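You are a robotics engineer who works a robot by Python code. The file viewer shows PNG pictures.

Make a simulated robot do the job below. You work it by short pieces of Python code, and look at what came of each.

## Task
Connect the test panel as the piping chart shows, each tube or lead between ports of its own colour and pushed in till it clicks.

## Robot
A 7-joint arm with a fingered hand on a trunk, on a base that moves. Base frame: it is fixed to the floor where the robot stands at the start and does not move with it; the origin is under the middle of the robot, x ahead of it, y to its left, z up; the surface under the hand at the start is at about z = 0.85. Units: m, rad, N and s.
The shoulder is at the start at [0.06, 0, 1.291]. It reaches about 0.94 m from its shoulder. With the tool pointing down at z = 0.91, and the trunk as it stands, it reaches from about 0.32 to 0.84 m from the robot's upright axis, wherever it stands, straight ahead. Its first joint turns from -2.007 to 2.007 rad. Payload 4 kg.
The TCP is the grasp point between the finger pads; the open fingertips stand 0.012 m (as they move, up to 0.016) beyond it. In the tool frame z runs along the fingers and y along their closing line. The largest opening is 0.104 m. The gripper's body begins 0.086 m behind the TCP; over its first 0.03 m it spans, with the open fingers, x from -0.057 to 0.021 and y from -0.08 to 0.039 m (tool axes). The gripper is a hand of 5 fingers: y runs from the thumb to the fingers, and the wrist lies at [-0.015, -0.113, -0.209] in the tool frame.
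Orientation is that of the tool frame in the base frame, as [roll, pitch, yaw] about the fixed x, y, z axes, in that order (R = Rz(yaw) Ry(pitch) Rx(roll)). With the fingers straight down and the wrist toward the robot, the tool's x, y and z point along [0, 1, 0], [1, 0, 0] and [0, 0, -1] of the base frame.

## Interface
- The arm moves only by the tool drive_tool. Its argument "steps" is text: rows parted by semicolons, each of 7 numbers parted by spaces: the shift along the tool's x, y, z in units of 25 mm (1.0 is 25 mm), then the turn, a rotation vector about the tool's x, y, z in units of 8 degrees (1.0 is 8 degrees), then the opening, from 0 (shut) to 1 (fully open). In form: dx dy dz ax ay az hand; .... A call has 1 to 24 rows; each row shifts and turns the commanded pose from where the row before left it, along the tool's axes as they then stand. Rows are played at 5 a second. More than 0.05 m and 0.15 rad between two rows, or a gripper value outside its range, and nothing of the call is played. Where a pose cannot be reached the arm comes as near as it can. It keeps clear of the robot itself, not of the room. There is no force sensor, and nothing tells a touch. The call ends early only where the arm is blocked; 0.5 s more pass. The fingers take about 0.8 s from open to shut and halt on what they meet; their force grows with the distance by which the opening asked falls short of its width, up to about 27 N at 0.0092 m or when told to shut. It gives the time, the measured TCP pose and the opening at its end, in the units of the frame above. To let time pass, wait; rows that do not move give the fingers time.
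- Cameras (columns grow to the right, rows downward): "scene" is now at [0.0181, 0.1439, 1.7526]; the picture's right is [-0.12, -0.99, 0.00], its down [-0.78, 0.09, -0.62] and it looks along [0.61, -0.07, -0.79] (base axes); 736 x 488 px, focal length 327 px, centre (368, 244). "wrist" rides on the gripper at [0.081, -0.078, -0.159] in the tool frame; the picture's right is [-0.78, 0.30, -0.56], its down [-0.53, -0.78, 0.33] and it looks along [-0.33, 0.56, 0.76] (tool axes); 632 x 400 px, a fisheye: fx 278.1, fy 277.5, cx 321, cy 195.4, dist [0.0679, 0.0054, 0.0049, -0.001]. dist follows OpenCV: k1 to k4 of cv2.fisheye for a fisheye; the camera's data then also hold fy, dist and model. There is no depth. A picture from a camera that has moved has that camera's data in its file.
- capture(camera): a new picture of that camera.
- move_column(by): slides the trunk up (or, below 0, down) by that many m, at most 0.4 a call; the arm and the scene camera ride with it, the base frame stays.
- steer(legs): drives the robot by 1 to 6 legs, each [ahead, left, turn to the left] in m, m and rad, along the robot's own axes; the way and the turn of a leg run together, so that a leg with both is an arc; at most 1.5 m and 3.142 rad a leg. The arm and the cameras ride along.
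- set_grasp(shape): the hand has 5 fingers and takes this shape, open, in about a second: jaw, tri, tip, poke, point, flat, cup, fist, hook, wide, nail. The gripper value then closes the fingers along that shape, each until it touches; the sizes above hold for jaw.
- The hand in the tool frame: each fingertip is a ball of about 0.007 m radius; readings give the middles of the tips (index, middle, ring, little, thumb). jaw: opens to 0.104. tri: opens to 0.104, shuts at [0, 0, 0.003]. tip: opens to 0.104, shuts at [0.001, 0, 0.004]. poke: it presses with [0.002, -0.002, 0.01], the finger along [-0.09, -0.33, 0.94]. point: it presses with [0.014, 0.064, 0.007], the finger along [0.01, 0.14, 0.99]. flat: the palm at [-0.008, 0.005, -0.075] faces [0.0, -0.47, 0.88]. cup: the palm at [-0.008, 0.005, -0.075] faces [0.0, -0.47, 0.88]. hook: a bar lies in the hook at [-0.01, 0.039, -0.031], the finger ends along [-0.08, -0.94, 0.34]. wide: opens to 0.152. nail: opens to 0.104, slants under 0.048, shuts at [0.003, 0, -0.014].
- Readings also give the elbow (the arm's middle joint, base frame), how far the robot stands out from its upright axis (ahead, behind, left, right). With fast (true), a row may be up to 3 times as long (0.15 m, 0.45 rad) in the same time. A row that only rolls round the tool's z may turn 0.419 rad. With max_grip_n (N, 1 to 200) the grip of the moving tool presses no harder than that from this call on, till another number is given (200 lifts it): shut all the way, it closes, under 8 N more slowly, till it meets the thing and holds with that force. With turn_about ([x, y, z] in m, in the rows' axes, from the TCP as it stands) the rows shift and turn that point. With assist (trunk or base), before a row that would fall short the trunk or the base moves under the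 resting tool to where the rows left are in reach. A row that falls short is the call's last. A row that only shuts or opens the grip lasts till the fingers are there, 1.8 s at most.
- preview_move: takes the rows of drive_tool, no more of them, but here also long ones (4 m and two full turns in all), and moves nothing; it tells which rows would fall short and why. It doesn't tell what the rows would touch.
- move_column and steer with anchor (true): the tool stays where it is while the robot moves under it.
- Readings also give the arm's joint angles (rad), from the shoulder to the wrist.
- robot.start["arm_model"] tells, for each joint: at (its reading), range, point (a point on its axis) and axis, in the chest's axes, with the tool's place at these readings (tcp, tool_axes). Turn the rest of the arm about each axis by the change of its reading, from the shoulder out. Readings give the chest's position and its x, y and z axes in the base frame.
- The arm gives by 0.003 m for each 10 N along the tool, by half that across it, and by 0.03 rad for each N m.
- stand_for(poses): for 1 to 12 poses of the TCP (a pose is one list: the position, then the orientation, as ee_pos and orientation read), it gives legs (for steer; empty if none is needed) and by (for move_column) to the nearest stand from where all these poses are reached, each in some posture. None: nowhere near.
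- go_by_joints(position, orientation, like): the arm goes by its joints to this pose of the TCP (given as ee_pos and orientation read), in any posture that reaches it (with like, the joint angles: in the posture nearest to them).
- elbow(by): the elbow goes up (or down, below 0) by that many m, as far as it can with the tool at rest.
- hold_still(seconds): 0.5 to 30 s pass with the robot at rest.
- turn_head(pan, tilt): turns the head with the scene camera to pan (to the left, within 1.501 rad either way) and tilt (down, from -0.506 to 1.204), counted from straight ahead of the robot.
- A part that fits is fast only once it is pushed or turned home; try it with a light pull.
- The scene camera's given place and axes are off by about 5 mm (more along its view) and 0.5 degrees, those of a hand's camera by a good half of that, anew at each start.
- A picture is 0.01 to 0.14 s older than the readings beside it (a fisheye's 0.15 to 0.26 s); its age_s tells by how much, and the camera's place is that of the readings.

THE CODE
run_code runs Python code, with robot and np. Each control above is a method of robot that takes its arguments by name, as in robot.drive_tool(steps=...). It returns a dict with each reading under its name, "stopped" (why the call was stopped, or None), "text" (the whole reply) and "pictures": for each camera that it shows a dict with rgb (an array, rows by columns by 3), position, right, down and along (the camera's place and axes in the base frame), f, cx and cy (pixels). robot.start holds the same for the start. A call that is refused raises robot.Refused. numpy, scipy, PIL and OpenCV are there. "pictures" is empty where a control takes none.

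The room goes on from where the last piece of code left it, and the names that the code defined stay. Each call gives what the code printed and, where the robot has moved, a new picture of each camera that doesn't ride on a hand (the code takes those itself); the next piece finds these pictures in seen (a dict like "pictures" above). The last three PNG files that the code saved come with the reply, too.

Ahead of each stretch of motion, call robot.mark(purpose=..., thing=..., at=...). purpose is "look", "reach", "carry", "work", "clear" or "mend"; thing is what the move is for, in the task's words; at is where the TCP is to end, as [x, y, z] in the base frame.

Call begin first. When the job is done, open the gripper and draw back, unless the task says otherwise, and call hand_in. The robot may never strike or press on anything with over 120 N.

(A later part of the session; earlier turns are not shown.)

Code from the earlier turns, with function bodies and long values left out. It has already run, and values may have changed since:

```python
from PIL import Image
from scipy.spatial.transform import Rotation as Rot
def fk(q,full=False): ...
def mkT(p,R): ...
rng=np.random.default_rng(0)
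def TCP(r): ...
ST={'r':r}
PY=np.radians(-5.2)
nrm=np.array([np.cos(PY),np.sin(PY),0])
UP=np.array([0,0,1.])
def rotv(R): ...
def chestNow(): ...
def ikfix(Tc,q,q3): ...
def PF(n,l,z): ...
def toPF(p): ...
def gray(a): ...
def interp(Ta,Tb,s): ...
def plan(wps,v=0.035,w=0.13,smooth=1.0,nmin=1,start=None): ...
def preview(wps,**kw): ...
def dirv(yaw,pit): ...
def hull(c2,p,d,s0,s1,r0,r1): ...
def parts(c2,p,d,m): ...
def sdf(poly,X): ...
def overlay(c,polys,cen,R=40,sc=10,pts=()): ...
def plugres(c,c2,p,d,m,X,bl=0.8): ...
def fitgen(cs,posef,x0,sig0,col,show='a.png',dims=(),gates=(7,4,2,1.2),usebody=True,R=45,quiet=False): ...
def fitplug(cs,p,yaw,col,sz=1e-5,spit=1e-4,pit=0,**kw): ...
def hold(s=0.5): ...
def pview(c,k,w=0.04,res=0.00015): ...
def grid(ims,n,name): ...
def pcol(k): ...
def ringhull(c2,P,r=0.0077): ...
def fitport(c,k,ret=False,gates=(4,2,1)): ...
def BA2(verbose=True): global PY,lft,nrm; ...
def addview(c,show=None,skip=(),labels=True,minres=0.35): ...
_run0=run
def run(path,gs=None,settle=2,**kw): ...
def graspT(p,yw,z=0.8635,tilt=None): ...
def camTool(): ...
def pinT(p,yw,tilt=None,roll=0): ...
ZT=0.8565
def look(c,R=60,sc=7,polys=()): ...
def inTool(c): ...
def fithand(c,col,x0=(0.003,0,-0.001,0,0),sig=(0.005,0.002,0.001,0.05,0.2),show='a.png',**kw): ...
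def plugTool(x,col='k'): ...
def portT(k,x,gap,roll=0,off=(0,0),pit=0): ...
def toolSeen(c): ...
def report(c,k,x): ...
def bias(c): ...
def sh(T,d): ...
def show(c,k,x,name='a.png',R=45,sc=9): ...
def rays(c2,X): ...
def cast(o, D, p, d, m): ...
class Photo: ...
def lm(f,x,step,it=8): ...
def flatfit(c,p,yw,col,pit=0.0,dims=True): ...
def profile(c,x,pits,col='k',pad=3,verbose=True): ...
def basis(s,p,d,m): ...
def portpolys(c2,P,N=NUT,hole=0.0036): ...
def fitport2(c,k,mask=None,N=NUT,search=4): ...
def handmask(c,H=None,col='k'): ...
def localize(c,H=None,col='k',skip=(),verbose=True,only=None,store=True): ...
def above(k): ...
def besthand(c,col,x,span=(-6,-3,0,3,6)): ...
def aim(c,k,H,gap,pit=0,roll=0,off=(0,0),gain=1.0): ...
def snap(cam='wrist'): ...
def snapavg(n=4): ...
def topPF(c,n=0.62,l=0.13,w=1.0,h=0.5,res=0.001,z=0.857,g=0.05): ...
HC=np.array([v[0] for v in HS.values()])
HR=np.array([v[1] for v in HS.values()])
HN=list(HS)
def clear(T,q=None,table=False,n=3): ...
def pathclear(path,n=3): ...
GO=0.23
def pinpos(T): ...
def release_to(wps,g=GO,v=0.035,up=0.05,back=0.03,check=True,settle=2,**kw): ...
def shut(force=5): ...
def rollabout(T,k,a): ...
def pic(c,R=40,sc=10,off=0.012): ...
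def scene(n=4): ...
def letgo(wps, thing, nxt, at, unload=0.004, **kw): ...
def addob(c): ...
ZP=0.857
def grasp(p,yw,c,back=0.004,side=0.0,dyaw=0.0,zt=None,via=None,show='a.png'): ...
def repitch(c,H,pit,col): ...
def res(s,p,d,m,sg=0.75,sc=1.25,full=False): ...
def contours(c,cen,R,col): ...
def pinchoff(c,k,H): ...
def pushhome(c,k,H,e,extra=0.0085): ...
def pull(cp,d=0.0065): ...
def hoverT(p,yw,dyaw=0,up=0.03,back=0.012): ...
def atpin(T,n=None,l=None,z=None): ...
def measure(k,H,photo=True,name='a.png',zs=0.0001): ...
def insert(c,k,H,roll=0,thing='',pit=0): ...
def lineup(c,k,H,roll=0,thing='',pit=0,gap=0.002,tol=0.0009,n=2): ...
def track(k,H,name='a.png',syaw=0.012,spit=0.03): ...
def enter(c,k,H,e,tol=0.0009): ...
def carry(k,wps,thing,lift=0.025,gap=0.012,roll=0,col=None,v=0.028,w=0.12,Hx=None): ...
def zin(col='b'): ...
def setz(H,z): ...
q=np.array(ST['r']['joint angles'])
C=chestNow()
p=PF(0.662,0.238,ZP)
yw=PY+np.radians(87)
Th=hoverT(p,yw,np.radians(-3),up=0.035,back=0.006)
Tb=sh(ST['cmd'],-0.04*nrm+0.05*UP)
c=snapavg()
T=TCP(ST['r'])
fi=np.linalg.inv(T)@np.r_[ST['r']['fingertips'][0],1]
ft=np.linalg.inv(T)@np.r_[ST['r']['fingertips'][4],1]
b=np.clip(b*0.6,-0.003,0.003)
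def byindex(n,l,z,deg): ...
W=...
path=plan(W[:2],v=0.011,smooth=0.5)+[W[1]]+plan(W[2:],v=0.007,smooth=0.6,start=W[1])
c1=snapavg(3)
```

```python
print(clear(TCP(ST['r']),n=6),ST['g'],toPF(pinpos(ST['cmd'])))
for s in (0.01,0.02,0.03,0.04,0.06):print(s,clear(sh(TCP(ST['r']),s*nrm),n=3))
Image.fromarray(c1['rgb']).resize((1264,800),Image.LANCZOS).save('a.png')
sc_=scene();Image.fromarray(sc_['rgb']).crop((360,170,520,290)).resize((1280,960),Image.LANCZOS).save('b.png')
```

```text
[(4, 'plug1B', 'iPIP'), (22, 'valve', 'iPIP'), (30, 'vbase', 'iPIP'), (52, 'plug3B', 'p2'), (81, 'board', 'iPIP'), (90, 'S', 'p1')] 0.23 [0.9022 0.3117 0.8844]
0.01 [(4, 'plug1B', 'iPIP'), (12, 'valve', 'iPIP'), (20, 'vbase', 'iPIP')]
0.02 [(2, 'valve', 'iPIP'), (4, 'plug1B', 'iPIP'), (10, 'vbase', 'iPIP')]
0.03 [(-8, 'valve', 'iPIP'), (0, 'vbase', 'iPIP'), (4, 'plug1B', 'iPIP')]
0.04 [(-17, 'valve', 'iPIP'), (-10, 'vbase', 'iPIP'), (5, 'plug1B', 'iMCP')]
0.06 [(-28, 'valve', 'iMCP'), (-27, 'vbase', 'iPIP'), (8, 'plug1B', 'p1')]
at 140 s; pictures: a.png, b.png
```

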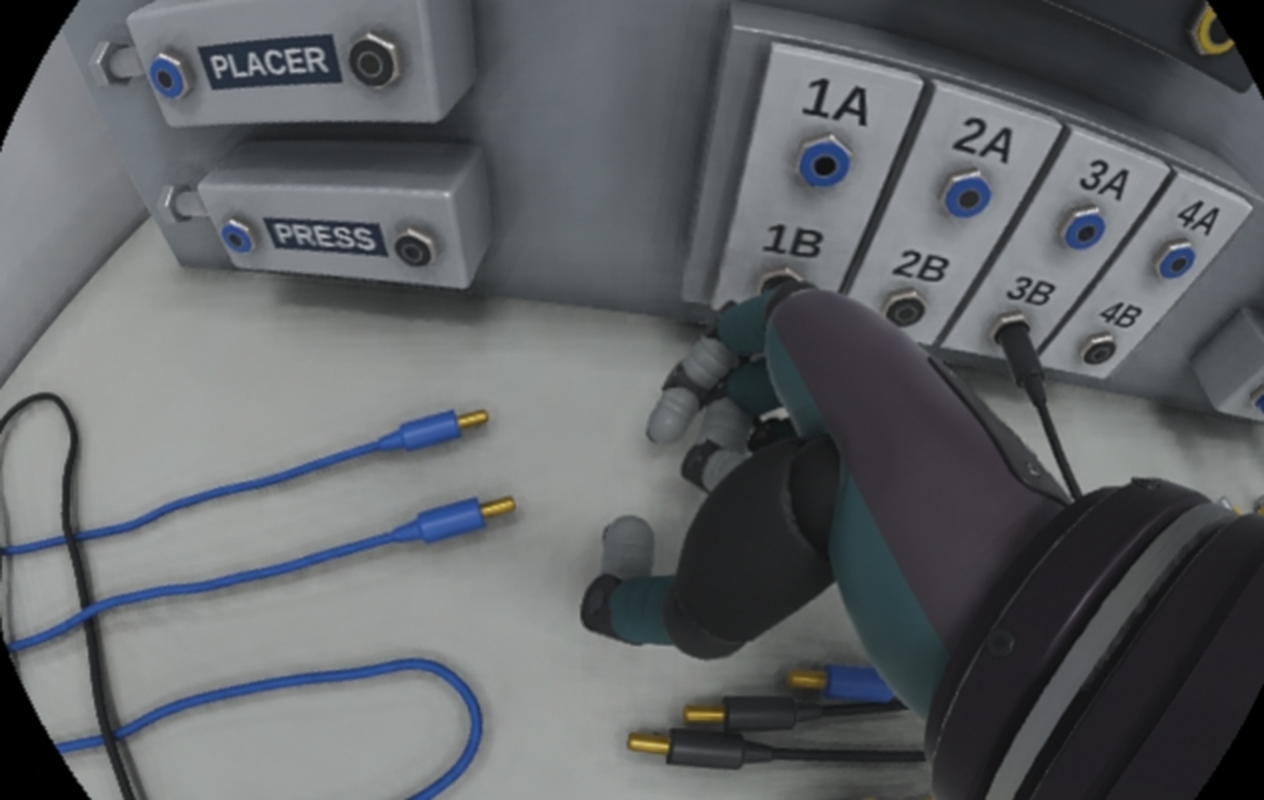

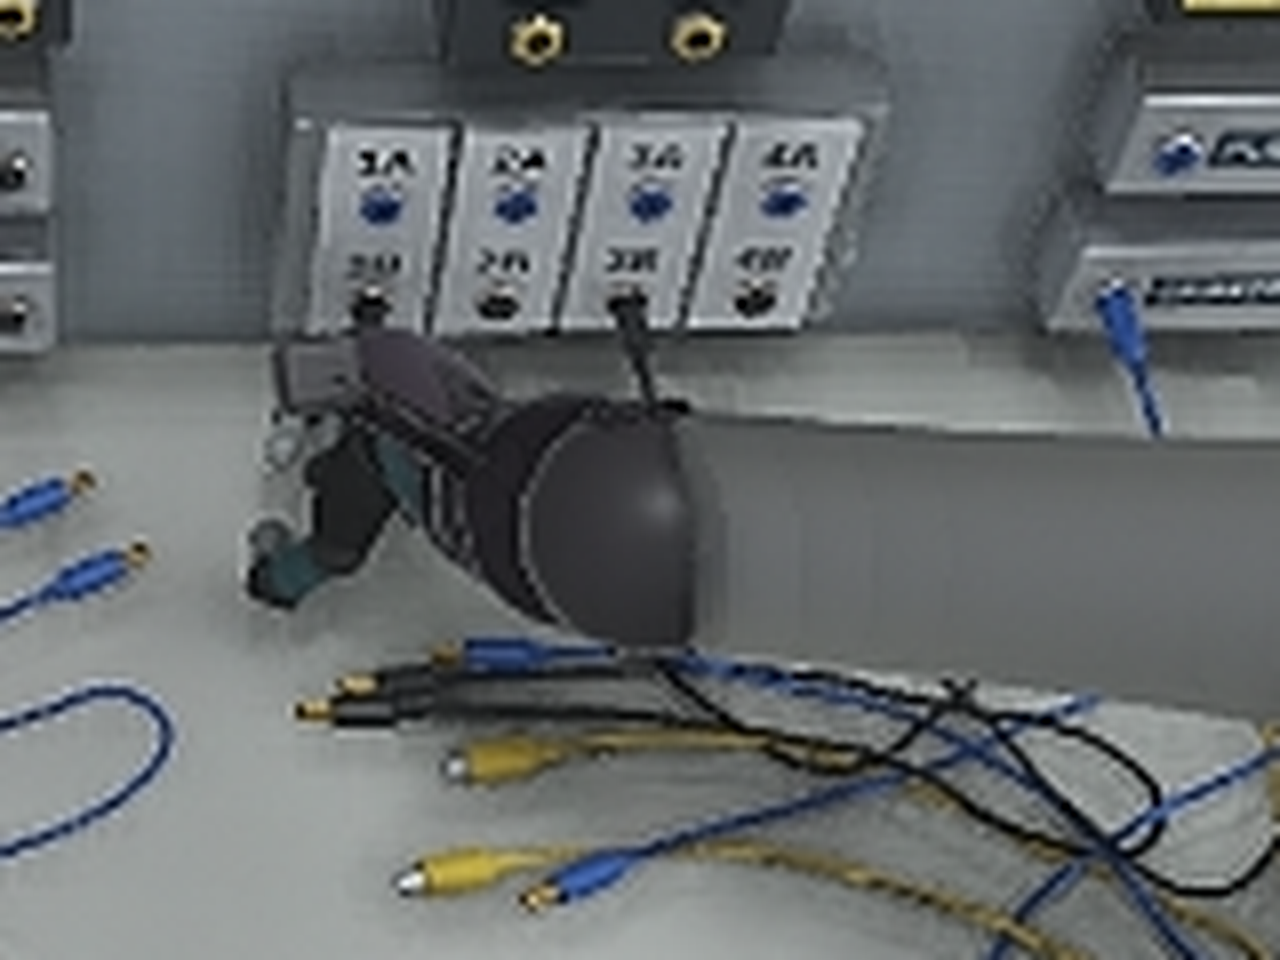

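```python
ST['cmd']=TCP(ST['r'])
_run1=_run0
def _run0(path,gs=None,minclear=-2,**kw):
    for T in path:
        a=toPF(pinpos(T));assert 0.35<a[0]<0.815 and -0.3<a[1]<0.6 and 0.853<a[2]<1.25,('out of box',a)
    pc=pathclear(path,1);assert pc[0][0]>=minclear,('clearance',pc)
    r=_run1(path,gs,**kw)
    if r['stopped']:
        ST['cmd']=TCP(r);raise RuntimeError('stopped')
    return r
fi=np.array([0.0015,0.0184,-0.0145,1]);ft=np.array([0.001,-0.0192,-0.015,1])
print(c['r']['fingertips'])
fi[:3]=c['r']['fingertips'][0];ft[:3]=c['r']['fingertips'][4]
W=[byindex(0.678,0.2545,ZT+0.016,84),byindex(0.678,0.2545,ZT+0.001,84),byindex(0.6655,0.253,ZT+0.001,89),byindex(0.6635,0.237,ZT+0.0005,96)]
for w_ in W:print(np.round(toPF(pinpos(w_)),4),np.round(toPF((w_@fi)[:3]),4),np.round(toPF((w_@ft)[:3]),4),clear(w_))
path=plan([atpin(W[0],0.675,0.253,0.889),W[0]],v=0.018);print(len(path),pathclear(path))
```

```text
[[0.003, 0.019, -0.014], [-0.0078, -0.0033, -0.0481], [-0.025, -0.0065, -0.0549], [-0.036, -0.009, -0.062], [0.0018, -0.0195, -0.0148]]
[0.658  0.2554 0.8725] [0.6774 0.2542 0.873 ] [0.639  0.2568 0.8731] [(64, 'plug1B', 'iPIP'), (98, 'valve', 'iPIP'), (104, 'plug3B', 'p2')]
[0.658  0.2554 0.8575] [0.6774 0.2542 0.858 ] [0.639  0.2568 0.8581] [(68, 'plug1B', 'iMCP'), (100, 'valve', 'iPIP'), (105, 'plug3B', 'p2')]
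[0.6454 0.2522 0.8575] [0.6649 0.2527 0.858 ] [0.6264 0.2519 0.8581] [(79, 'plug1B', 'iMCP'), (110, 'plug3B', 'p2'), (111, 'valve', 'iPIP')]
[0.6436 0.2338 0.857 ] [0.6629 0.2367 0.8575] [0.6248 0.2312 0.8576] [(78, 'plug1B', 'iMCP'), (98, 'plug3B', 'p2'), (112, 'valve', 'iPIP')]
7 [(3, 'plug1B', 'iPIP', 0), (28, 'valve', 'iPIP', 0), (37, 'vbase', 'iPIP', 0)]
at 140 s; pictures: none, as the robot has not moved
```

```python
robot.mark(purpose='mend',thing='black tube for 2B-PRESS',at=W[0][:3,3].tolist())
run(path);c=snapavg(3);localize(c)
b=(toolSeen(c)[:3,3]-c['cmd'][:3,3]);print('b',toPF(b)*1000,toPF((toolSeen(c)@fi)[:3]))
Image.fromarray(c['rgb']).resize((1264,800),Image.LANCZOS).save('a.png');topPF(c,n=0.655,l=0.23,w=0.12,h=0.1,res=0.00012,g=0.01).save('b.png')
```

```text
t 143.2 tcp [0.6811 0.1983 0.8602] err mm [ 1.7 -3.   0.8] deg [-0.35  1.41  1.41] open 0.0234 q [ 0.99  1.35  0.89  1.87  0.43 -0.29 -0.95] stopped None
loc [-0.6  0.4 -0.3  0.1 -2.  -1.6] {'2A': [0.0, -0.4], '2B': [-0.1, 0.2], '3A': [-0.1, 0.1]}
b [ 3.1179 -1.7585  1.4137] [0.681 0.253 0.874]
at 143 s; pictures: scene, a.png, b.png
```

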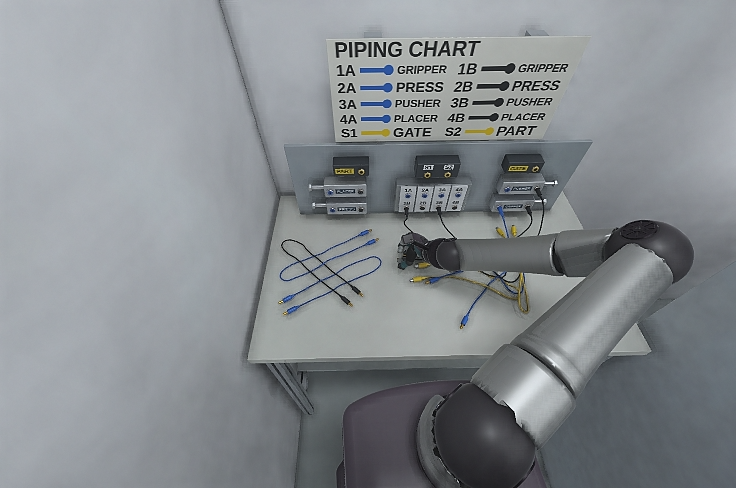

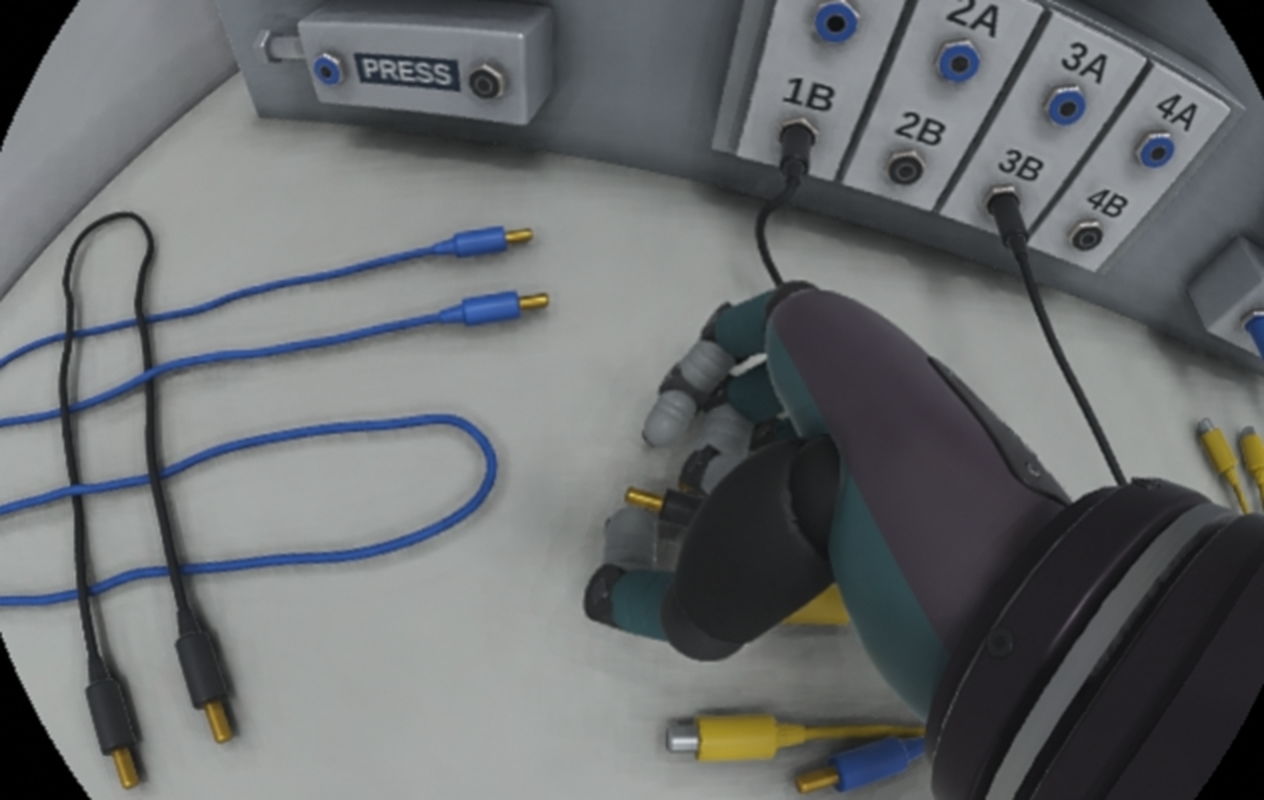

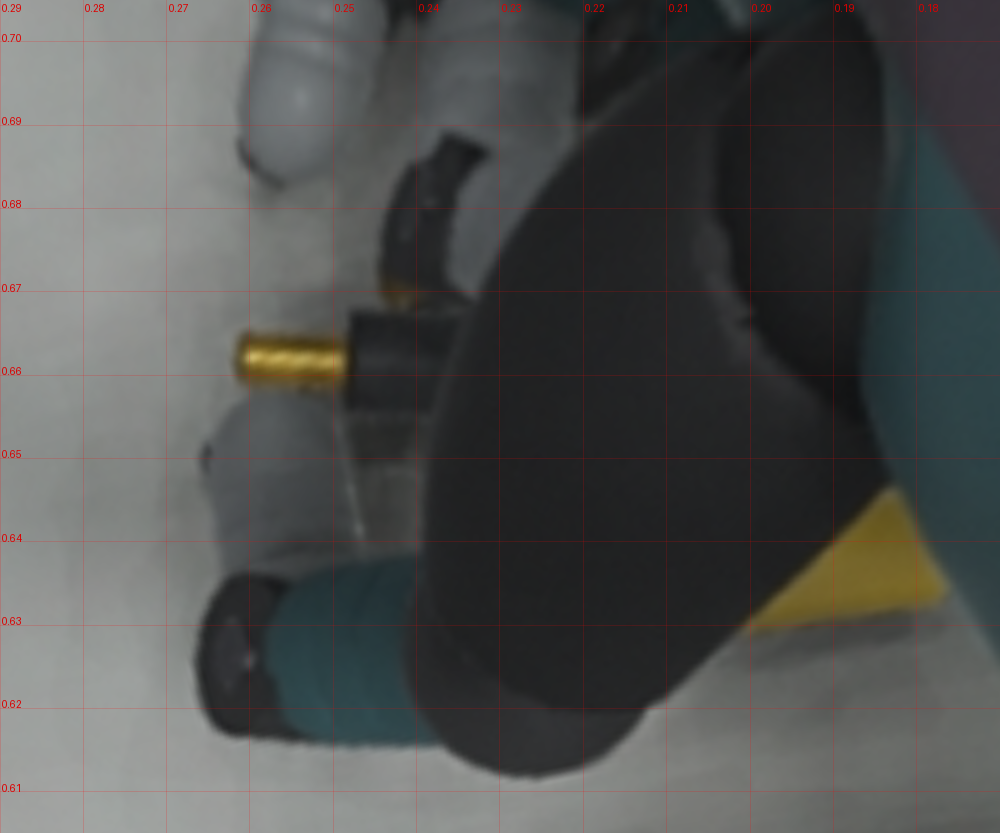

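```python
import re,json
def pvtips(d):
    t=robot.preview_move(steps='%f %f %f 0 0 0 %f'%(*(np.array(d)/0.025),ST['g']))['text']
    m=re.search(r'\(base frame\): (\[\[.*\]\])',t);return np.array(json.loads(m.group(1))) if m else t
def resync():
    F=np.array(ST['r']['fingertips']);A=[];B=[]
    for i in range(14):
        d=rng.normal(size=3);d*=rng.uniform(0.5,1.2)/np.linalg.norm(d);P=pvtips(d)
        if isinstance(P,str):print(P);continue
        A.append(F+d);B.append(P)
    A=np.concatenate(A);B=np.concatenate(B);R,rs=Rot.align_vectors(B-B.mean(0),A-A.mean(0));R=R.as_matrix();T=mkT(B.mean(0)-R@A.mean(0),R)
    print('rms',np.sqrt(np.mean((A@R.T+T[:3,3]-B)**2)),'vs mine',(T[:3,3]-ST['cmd'][:3,3])*1000,np.degrees(rotv(R@ST['cmd'][:3,:3].T)));return T
Tn=resync()
```

```text
rms 0.00047137433124479287 vs mine [ 2.6017 -2.8655  1.1881] [-0.3935  1.2653  1.3408]
at 143 s; pictures: scene
```

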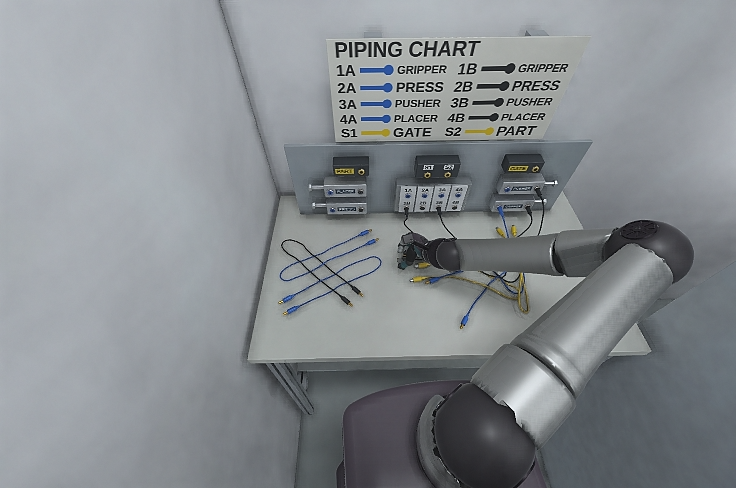

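```python
ST['cmd']=Tn.copy();c['cmd']=Tn.copy()
b=(toolSeen(c)[:3,3]-Tn[:3,3]);print(toPF(b)*1000);b=b*0.6;b[2]=0
W=[byindex(0.678,0.2545,ZT+0.001,86),byindex(0.6645,0.253,ZT+0.001,90),byindex(0.6625,0.237,ZT+0.0005,96)]
for w_ in W:print(np.round(toPF(pinpos(w_)),4))
robot.mark(purpose='reach',thing='black tube for 2B-PRESS',at=W[-1][:3,3].tolist())
path=plan(W[:1],v=0.011)+plan(W[1:],v=0.007,smooth=0.6,start=W[0]);print(len(path));assert len(path)<12
run(path);c1=snapavg(3);localize(c1)
look(c1,80,7).save('a.png');topPF(c1,n=0.655,l=0.23,w=0.12,h=0.1,res=0.00012,g=0.01).save('b.png')
print(toPF(pinpos(TCP(ST['r']))))
```

```text
[0.2732 0.8659 0.2255]
[0.6583 0.2545 0.8575]
[0.6448 0.2516 0.8575]
[0.643  0.2336 0.857 ]
8
t 145.2 tcp [0.6628 0.1846 0.8511] err mm [1.2 3.5 7.2] deg [-1.21 -1.01  0.71] open 0.0232 q [ 1.05  1.37  0.85  1.83  0.33 -0.08 -1.07] stopped None
loc [-1.7  0.1  0.6  0.1 -0.9 -1.8] {'2A': [-0.1, -0.1]}
[0.6438 0.2374 0.8643]
at 145 s; pictures: scene, a.png, b.png
```

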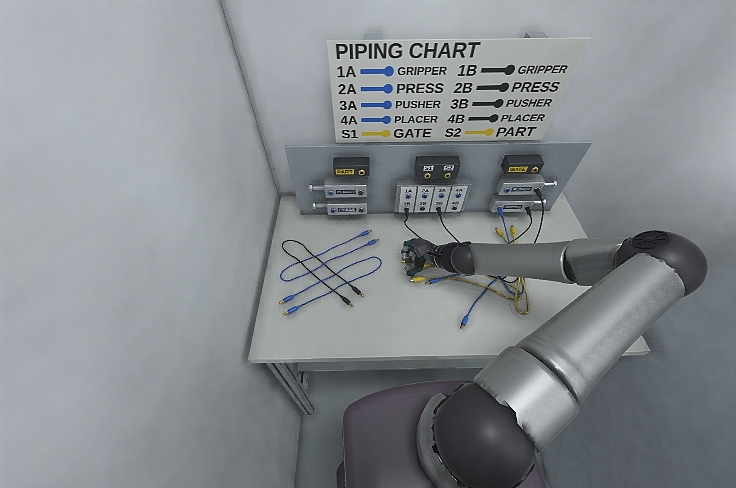

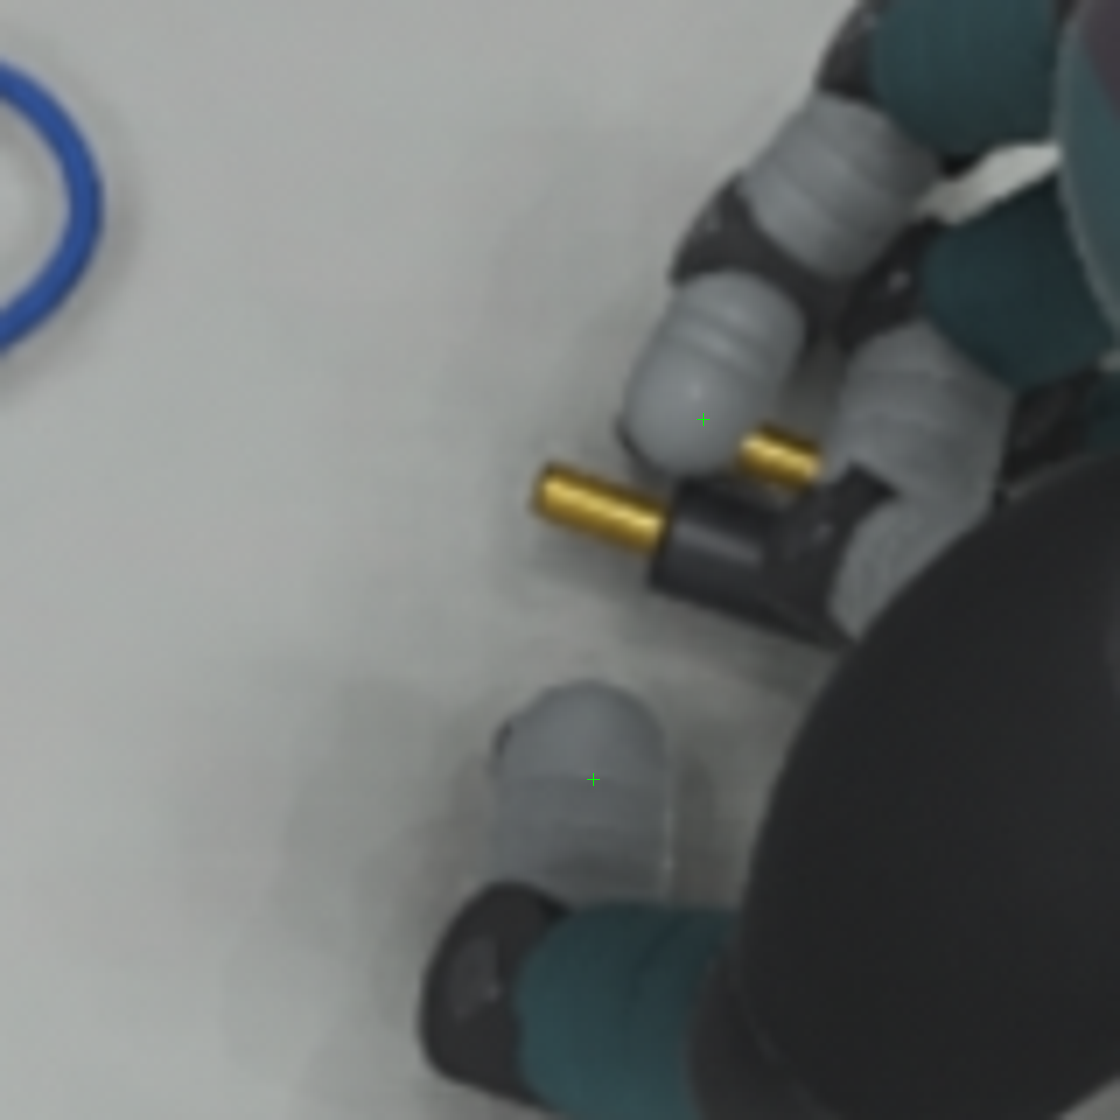

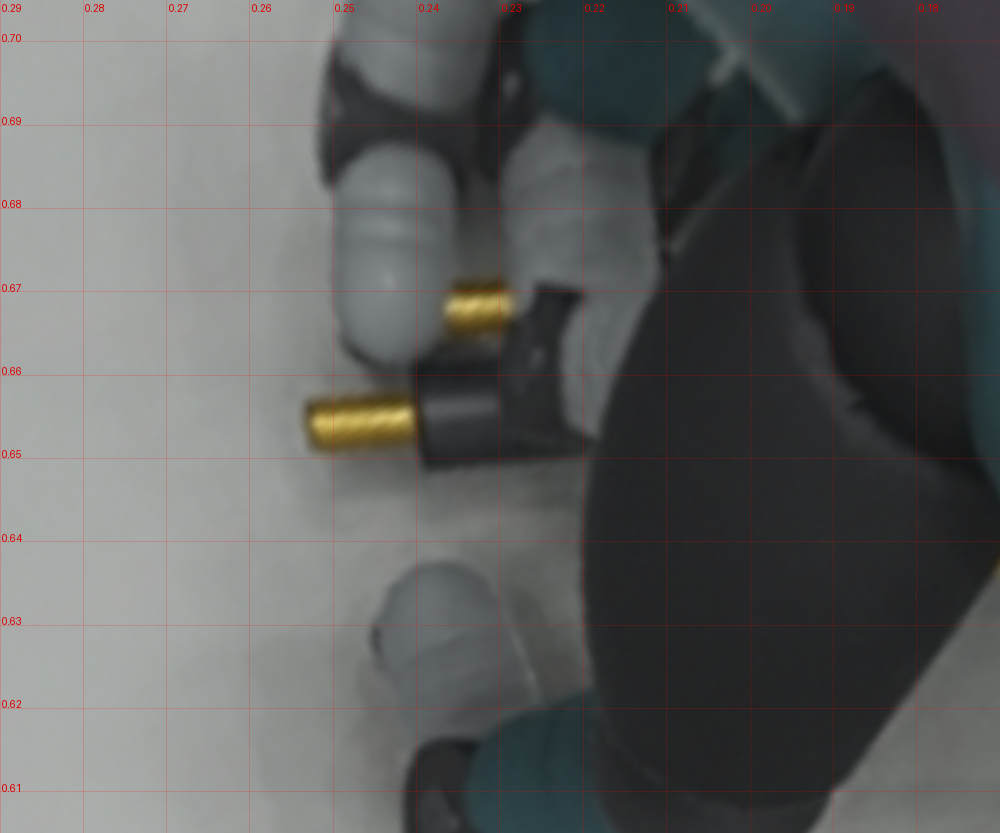

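```python
T=TCP(ST['r'])
for n_,p_,r_ in zip(HN,HC,HR):
    a=toPF(T[:3,:3]@p_+T[:3,3]);print(n_,np.round(a,3),r_,'bottom %.1f'%((a[2]-r_-0.85)*1000))
print(ST['r']['fingertips'])
Image.fromarray(c1['rgb']).resize((1264,800),Image.LANCZOS).save('a.png')
sc_=scene();topPF(sc_,n=0.63,l=0.14,w=0.4,h=0.3,res=0.0003,g=0.02).save('b.png')
```

```text
cam [0.557 0.227 1.038] 0.021 bottom 167.3
stalk1 [0.55  0.199 1.043] 0.009 bottom 183.9
stalk2 [0.548 0.172 1.04 ] 0.012 bottom 177.5
iDIP [0.673 0.238 0.869] 0.0075 bottom 11.7
iPIP [0.694 0.234 0.884] 0.009 bottom 25.1
iMCP [0.686 0.22  0.914] 0.012 bottom 52.3
tIP [0.61  0.229 0.872] 0.009 bottom 12.6
tMCP [0.601 0.213 0.9  ] 0.014 bottom 36.0
tB [0.617 0.202 0.927] 0.019 bottom 58.5
p1 [0.665 0.206 0.927] 0.02 bottom 56.9
p2 [0.664 0.17  0.908] 0.02 bottom 37.5
p3 [0.628 0.189 0.948] 0.021 bottom 77.1
p4 [0.633 0.156 0.93 ] 0.021 bottom 58.8
w1 [0.592 0.156 0.965] 0.04 bottom 74.7
w2 [0.568 0.137 0.993] 0.043 bottom 100.2
w3 [0.542 0.116 1.025] 0.052 bottom 123.1
mPIP [0.676 0.222 0.876] 0.008 bottom 18.0
rPIP [0.673 0.205 0.872] 0.008 bottom 14.3
lPIP [0.668 0.187 0.873] 0.008 bottom 15.4
[[0.0034, 0.0187, -0.0132], [-0.0094, -0.0045, -0.0468], [-0.025, -0.0065, -0.0549], [-0.0365, -0.0075, -0.061], [0.0032, -0.0201, -0.0146]]
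at 145 s; pictures: a.png, b.png
```

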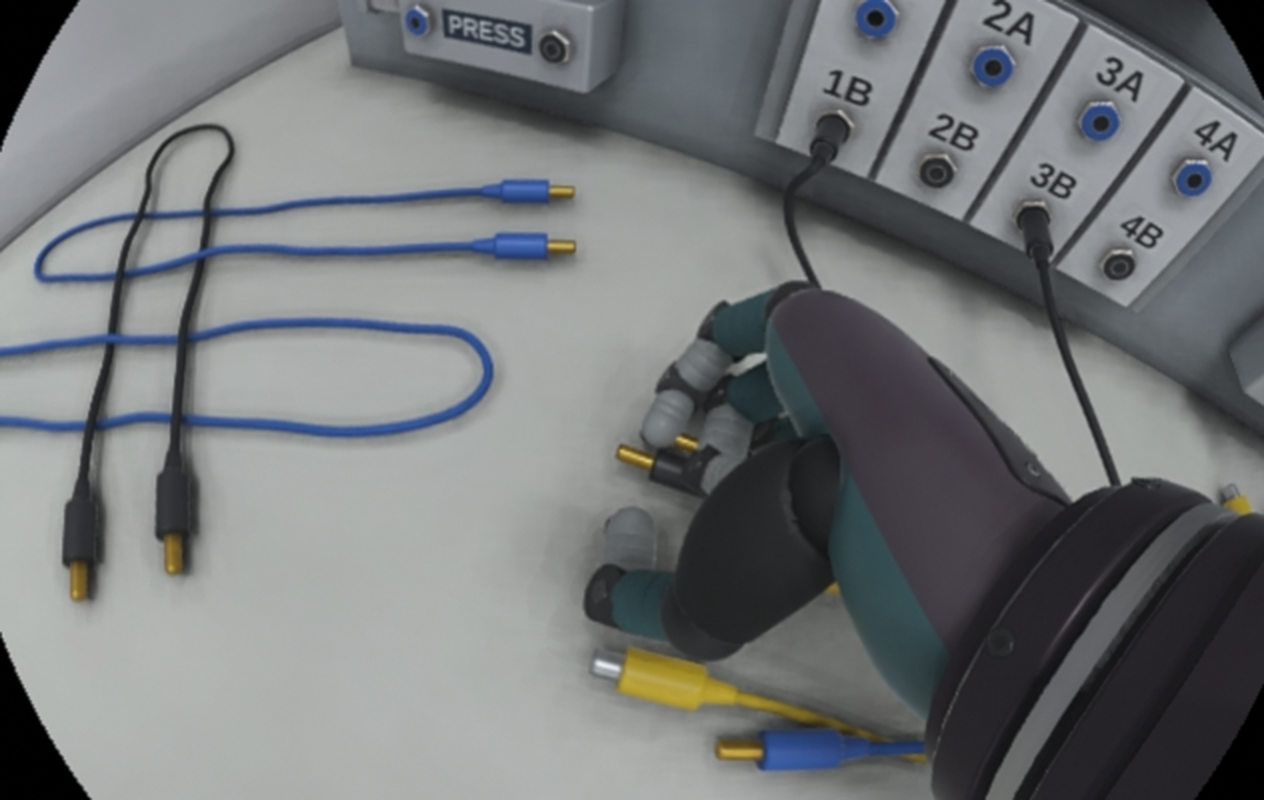

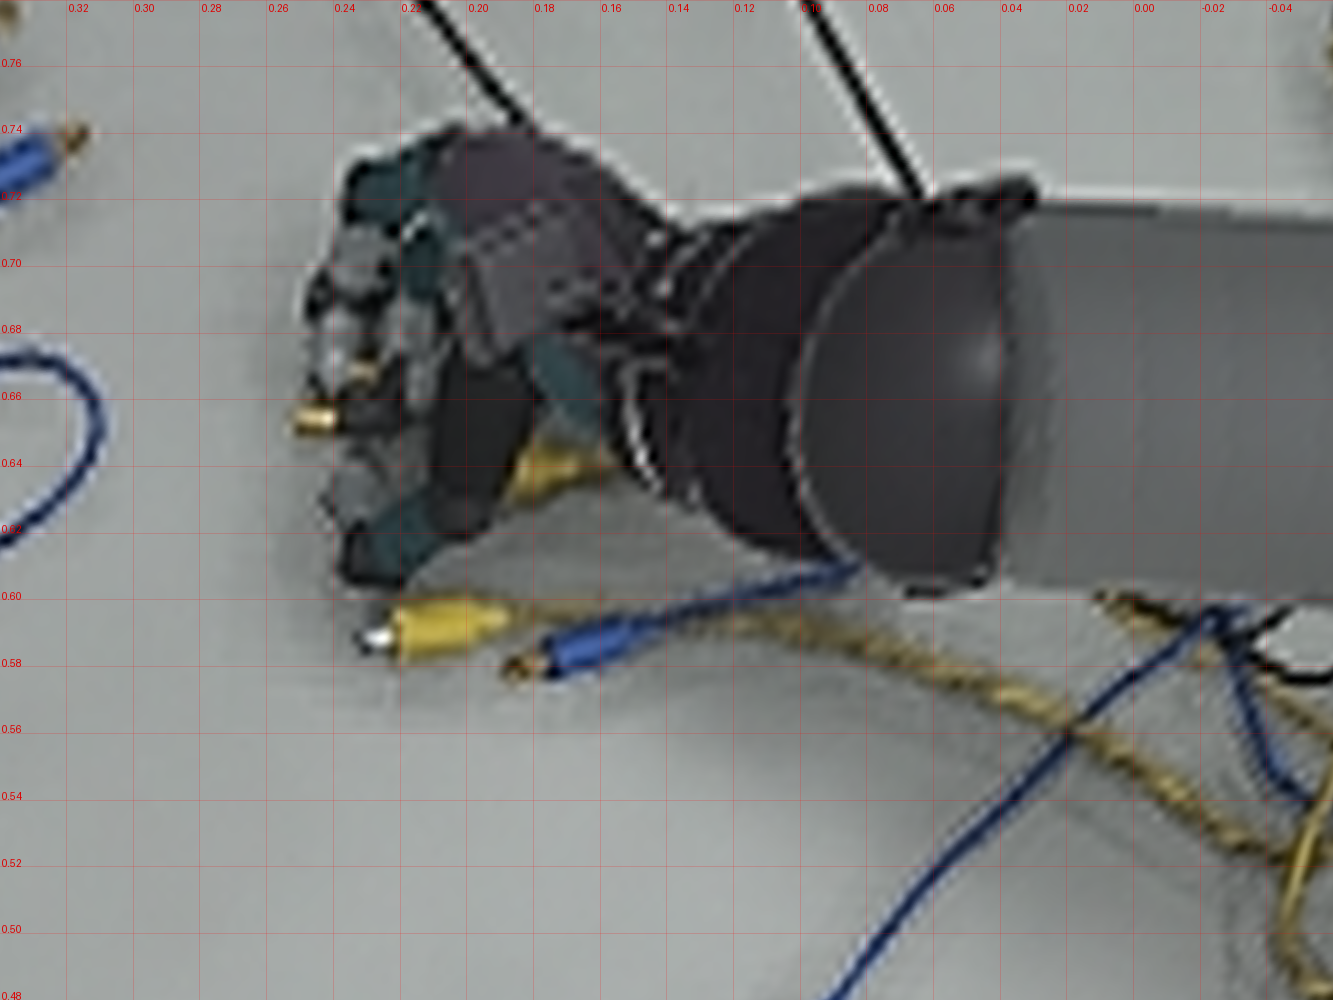

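```python
p,yw,_=fitplug([c1],PF(0.656,0.228,ZP),PY+np.radians(93),'k',gates=(6,3,2,1.2));print(toPF(p),np.degrees(yw-PY))
pp=p+dirv(yw,0)*0.0185;pp[2]=0.8568
Tp=pinT(pp,yw,np.radians(12))
W=[atpin(ST['cmd'],z=0.866),sh(Tp,0.011*UP),Tp]
path=plan(W,v=0.01,w=0.11,smooth=0.6);print(len(path),toPF(pp),pathclear(path));assert len(path)<12 and np.linalg.norm(toPF(pp)[:2]-[0.6545,0.247])<0.006
robot.mark(purpose='reach',thing='black tube for 2B-PRESS',at=Tp[:3,3].tolist())
run(path);c1=snapavg(3);localize(c1)
look(c1,80,7).save('a.png');topPF(c1,n=0.655,l=0.23,w=0.12,h=0.1,res=0.00012,g=0.01).save('b.png')
print(toPF(pinpos(TCP(ST['r']))))
```

```text
plug [0.6734 0.17   0.857 ] yaw 89.7 pitch -0.0 sd mm [0.07 0.09 0.01] deg [0.3 0. ] [(92, 162)]
[0.6557 0.2288 0.857 ] 94.81575136639367
7 [0.6542 0.2472 0.8568] [(70, 'plug1B', 'iMCP', 5), (70, 'plug1B', 'iPIP', 4), (98, 'plug3B', 'p2', 0)]
t 147.5 tcp [0.6735 0.1889 0.8432] err mm [-0.5 -0.5  0.5] deg [0.09 0.09 0.23] open 0.0241 q [ 0.78  1.21  0.72  1.88  0.44 -0.35 -1.02] stopped None
loc [-0.   0.2  0.5  1.1 -1.  -1.3] {'1A': [0.3, 0.1], '2A': [-0.3, -0.2]}
[0.6538 0.2466 0.8573]
at 148 s; pictures: scene, a.png, b.png
```

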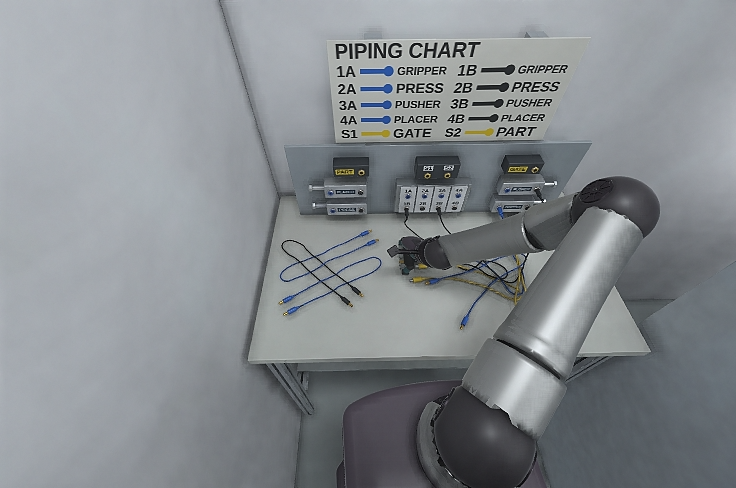

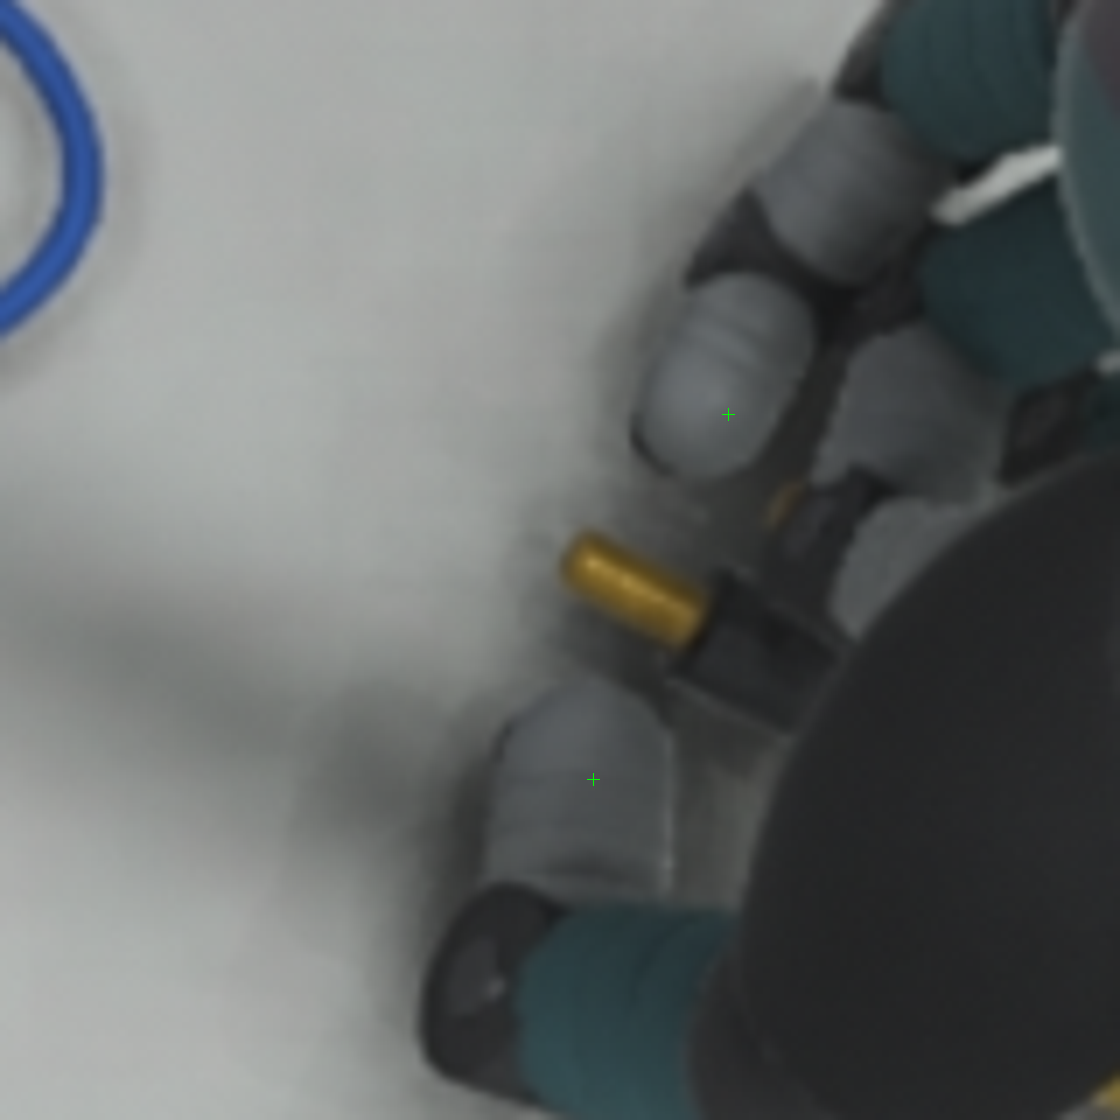

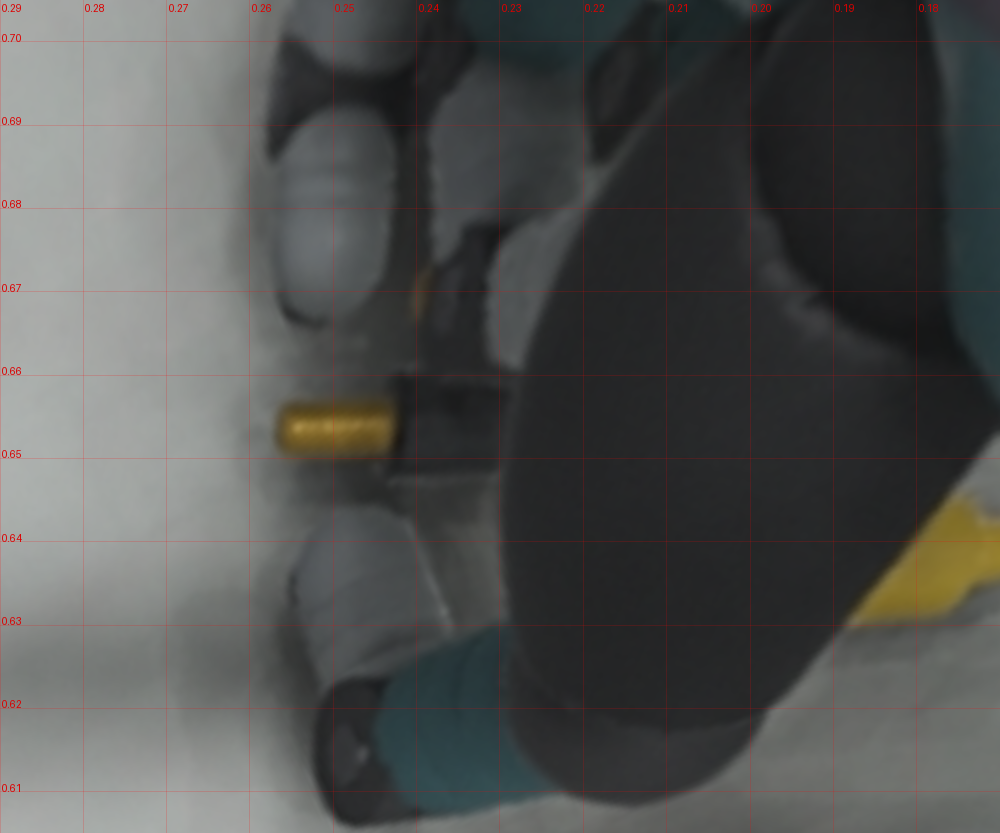

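```python
shut()
Tf=pinT(PF(0.722,0.288,0.8572),PY+np.radians(58))
T0=ST['cmd']
W=[atpin(T0,0.655,0.253,0.875),atpin(interp(T0,Tf,0.6),0.69,0.277,0.885),sh(Tf,0.012*UP),Tf]
path=plan(W,v=0.016,w=0.11,smooth=0.8);print(len(path),pathclear(path))
robot.mark(purpose='carry',thing='black tube for 2B-PRESS, out of the bundle',at=Tf[:3,3].tolist())
run(path);c1=snapavg(3);localize(c1)
Image.fromarray(c1['rgb']).resize((1264,800),Image.LANCZOS).save('a.png');topPF(c1,n=0.69,l=0.25,w=0.16,h=0.12,res=0.00015,g=0.01).save('b.png')
```

```text
t 148.3 tcp [0.6734 0.1887 0.8431] err mm [-0.6 -0.7  0.4] deg [0.09 0.09 0.23] open 0.0095 q [ 0.78  1.21  0.72  1.88  0.44 -0.35 -1.02] stopped None
[0.003, 0.0096, -0.0133] [0.0033, -0.0132, -0.015]
10 [(23, 'plug1B', 'iMCP', 8), (32, 'plug1B', 'iPIP', 6), (47, 'valve', 'iPIP', 8)]
t 151.3 tcp [0.7473 0.2266 0.8452] err mm [-0.9 -0.4  1.1] deg [-0.33  0.09 -0.06] open 0.0005 q [ 0.74  1.47  0.94  1.78  0.48 -0.82 -0.59] stopped None
loc [ 0.1 -0.8  1.4 -1.7  0.1  5.8] {'2B': [-0.4, 0.7], '3A': [0.0, 0.0], 'PRESa': [0.2, -0.1], 'PRESb': [-0.0, -0.4]}
at 151 s; pictures: scene, a.png, b.png
```

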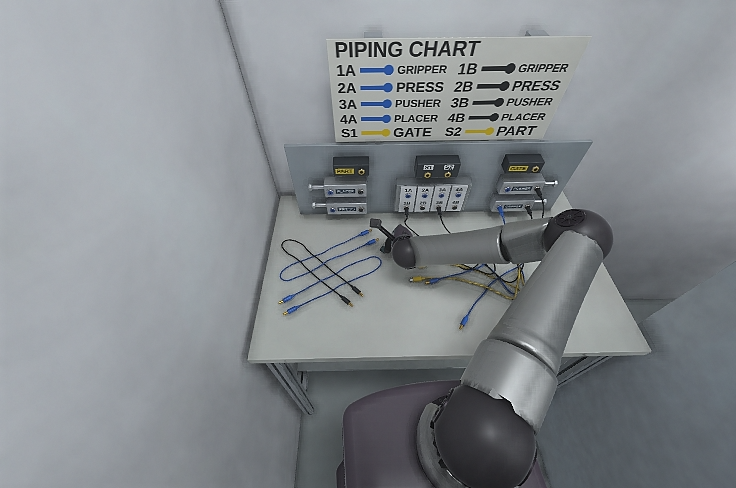

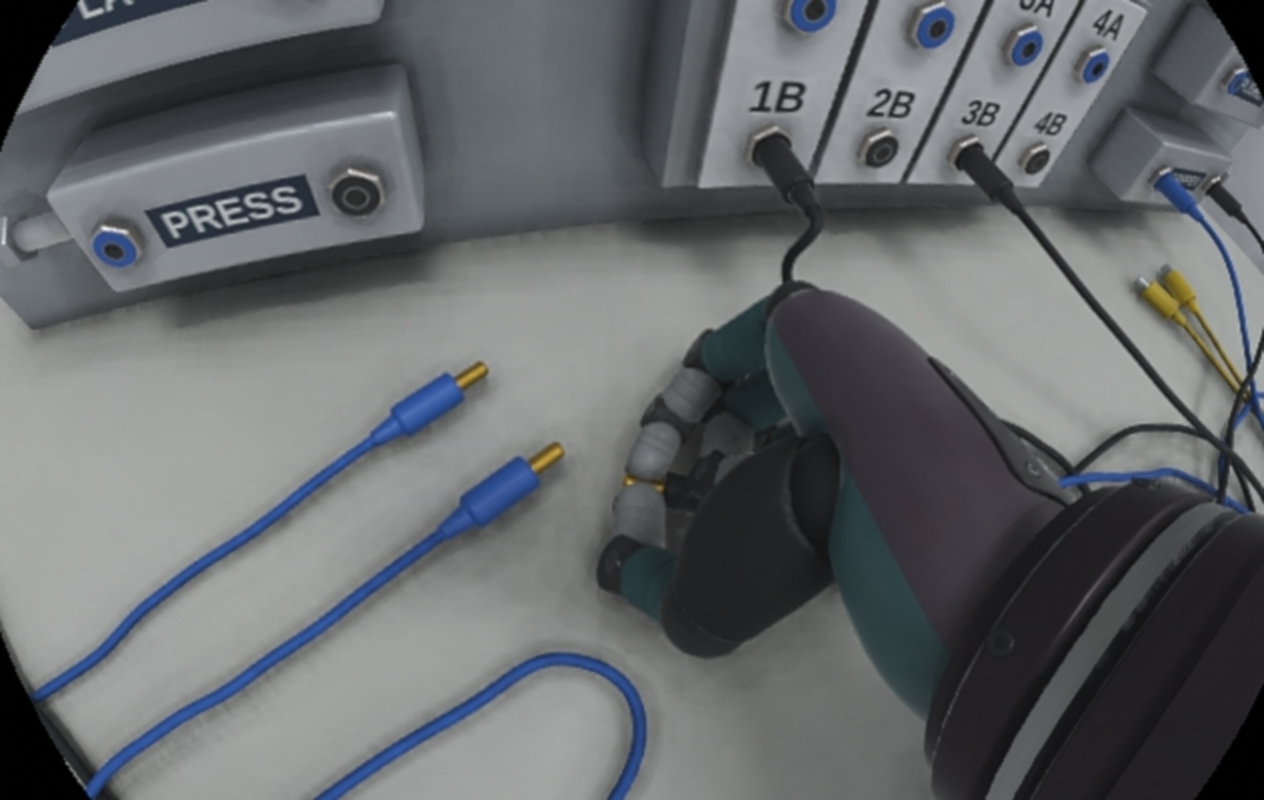

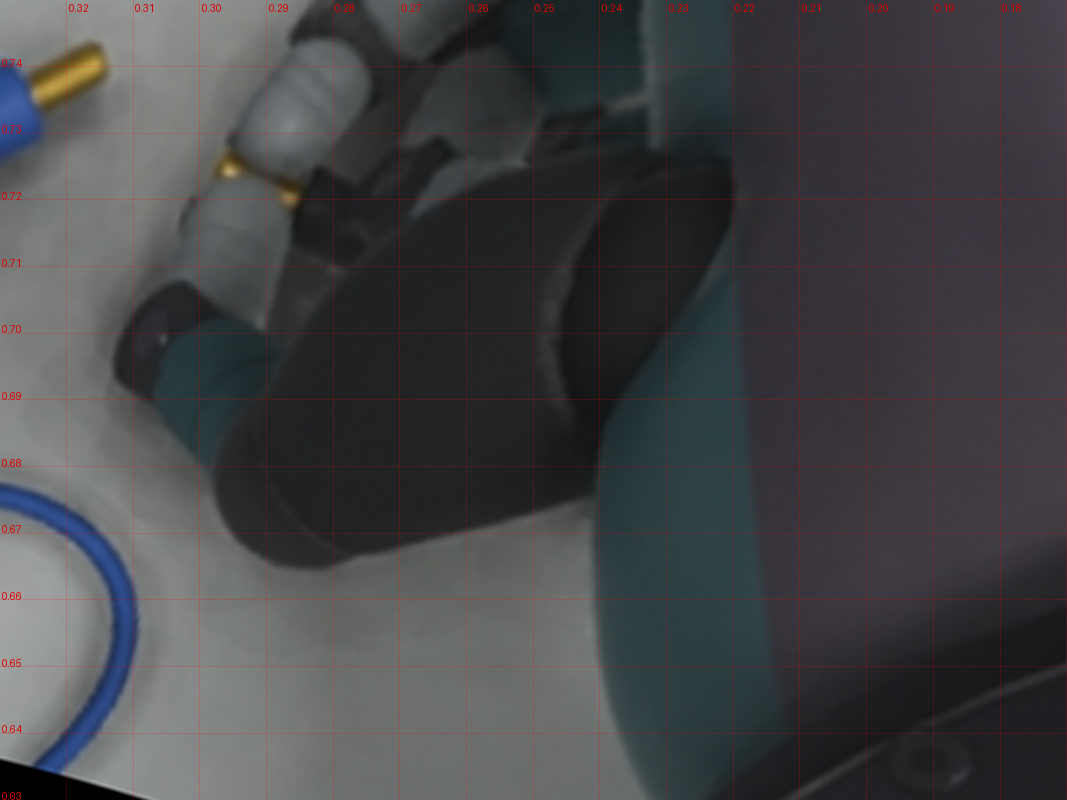

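```python
yw=PY+np.radians(65);p=PF(0.7215,0.2875,ZP)-0.0115*dirv(yw,0)
Tg=pinT(np.r_[p[:2],ZT+0.008]-0.004*dirv(yw,0),yw-np.radians(3))
robot.mark(purpose='reach',thing='black tube for 2B-PRESS',at=Tg[:3,3].tolist())
path=[ST['cmd']]*2+plan([sh(ST['cmd'],0.008*UP-0.004*dirv(yw,0)),Tg],v=0.009)
run(path,[0.1,0.2]+[GO]*(len(path)-2));c=snapavg(3);localize(c)
Image.fromarray(c['rgb']).resize((1264,800),Image.LANCZOS).save('a.png');topPF(c,n=0.69,l=0.25,w=0.16,h=0.12,res=0.00015,g=0.01).save('b.png')
```

```text
t 153.8 tcp [0.7388 0.2127 0.8515] err mm [-0.8 -0.7  0.1] deg [-0.26  0.08  0.03] open 0.0229 q [ 0.81  1.44  0.93  1.81  0.45 -0.72 -0.62] stopped None
loc [-0.8 -0.5  0.3 -1.  -0.1  3.6] {'2A': [-0.1, -0.2], '2B': [-0.3, 0.7], '3A': [0.2, 0.2], 'PRESa': [0.2, -0.1], 'PRESb': [-0.0, -0.3]}
at 154 s; pictures: scene, a.png, b.png
```

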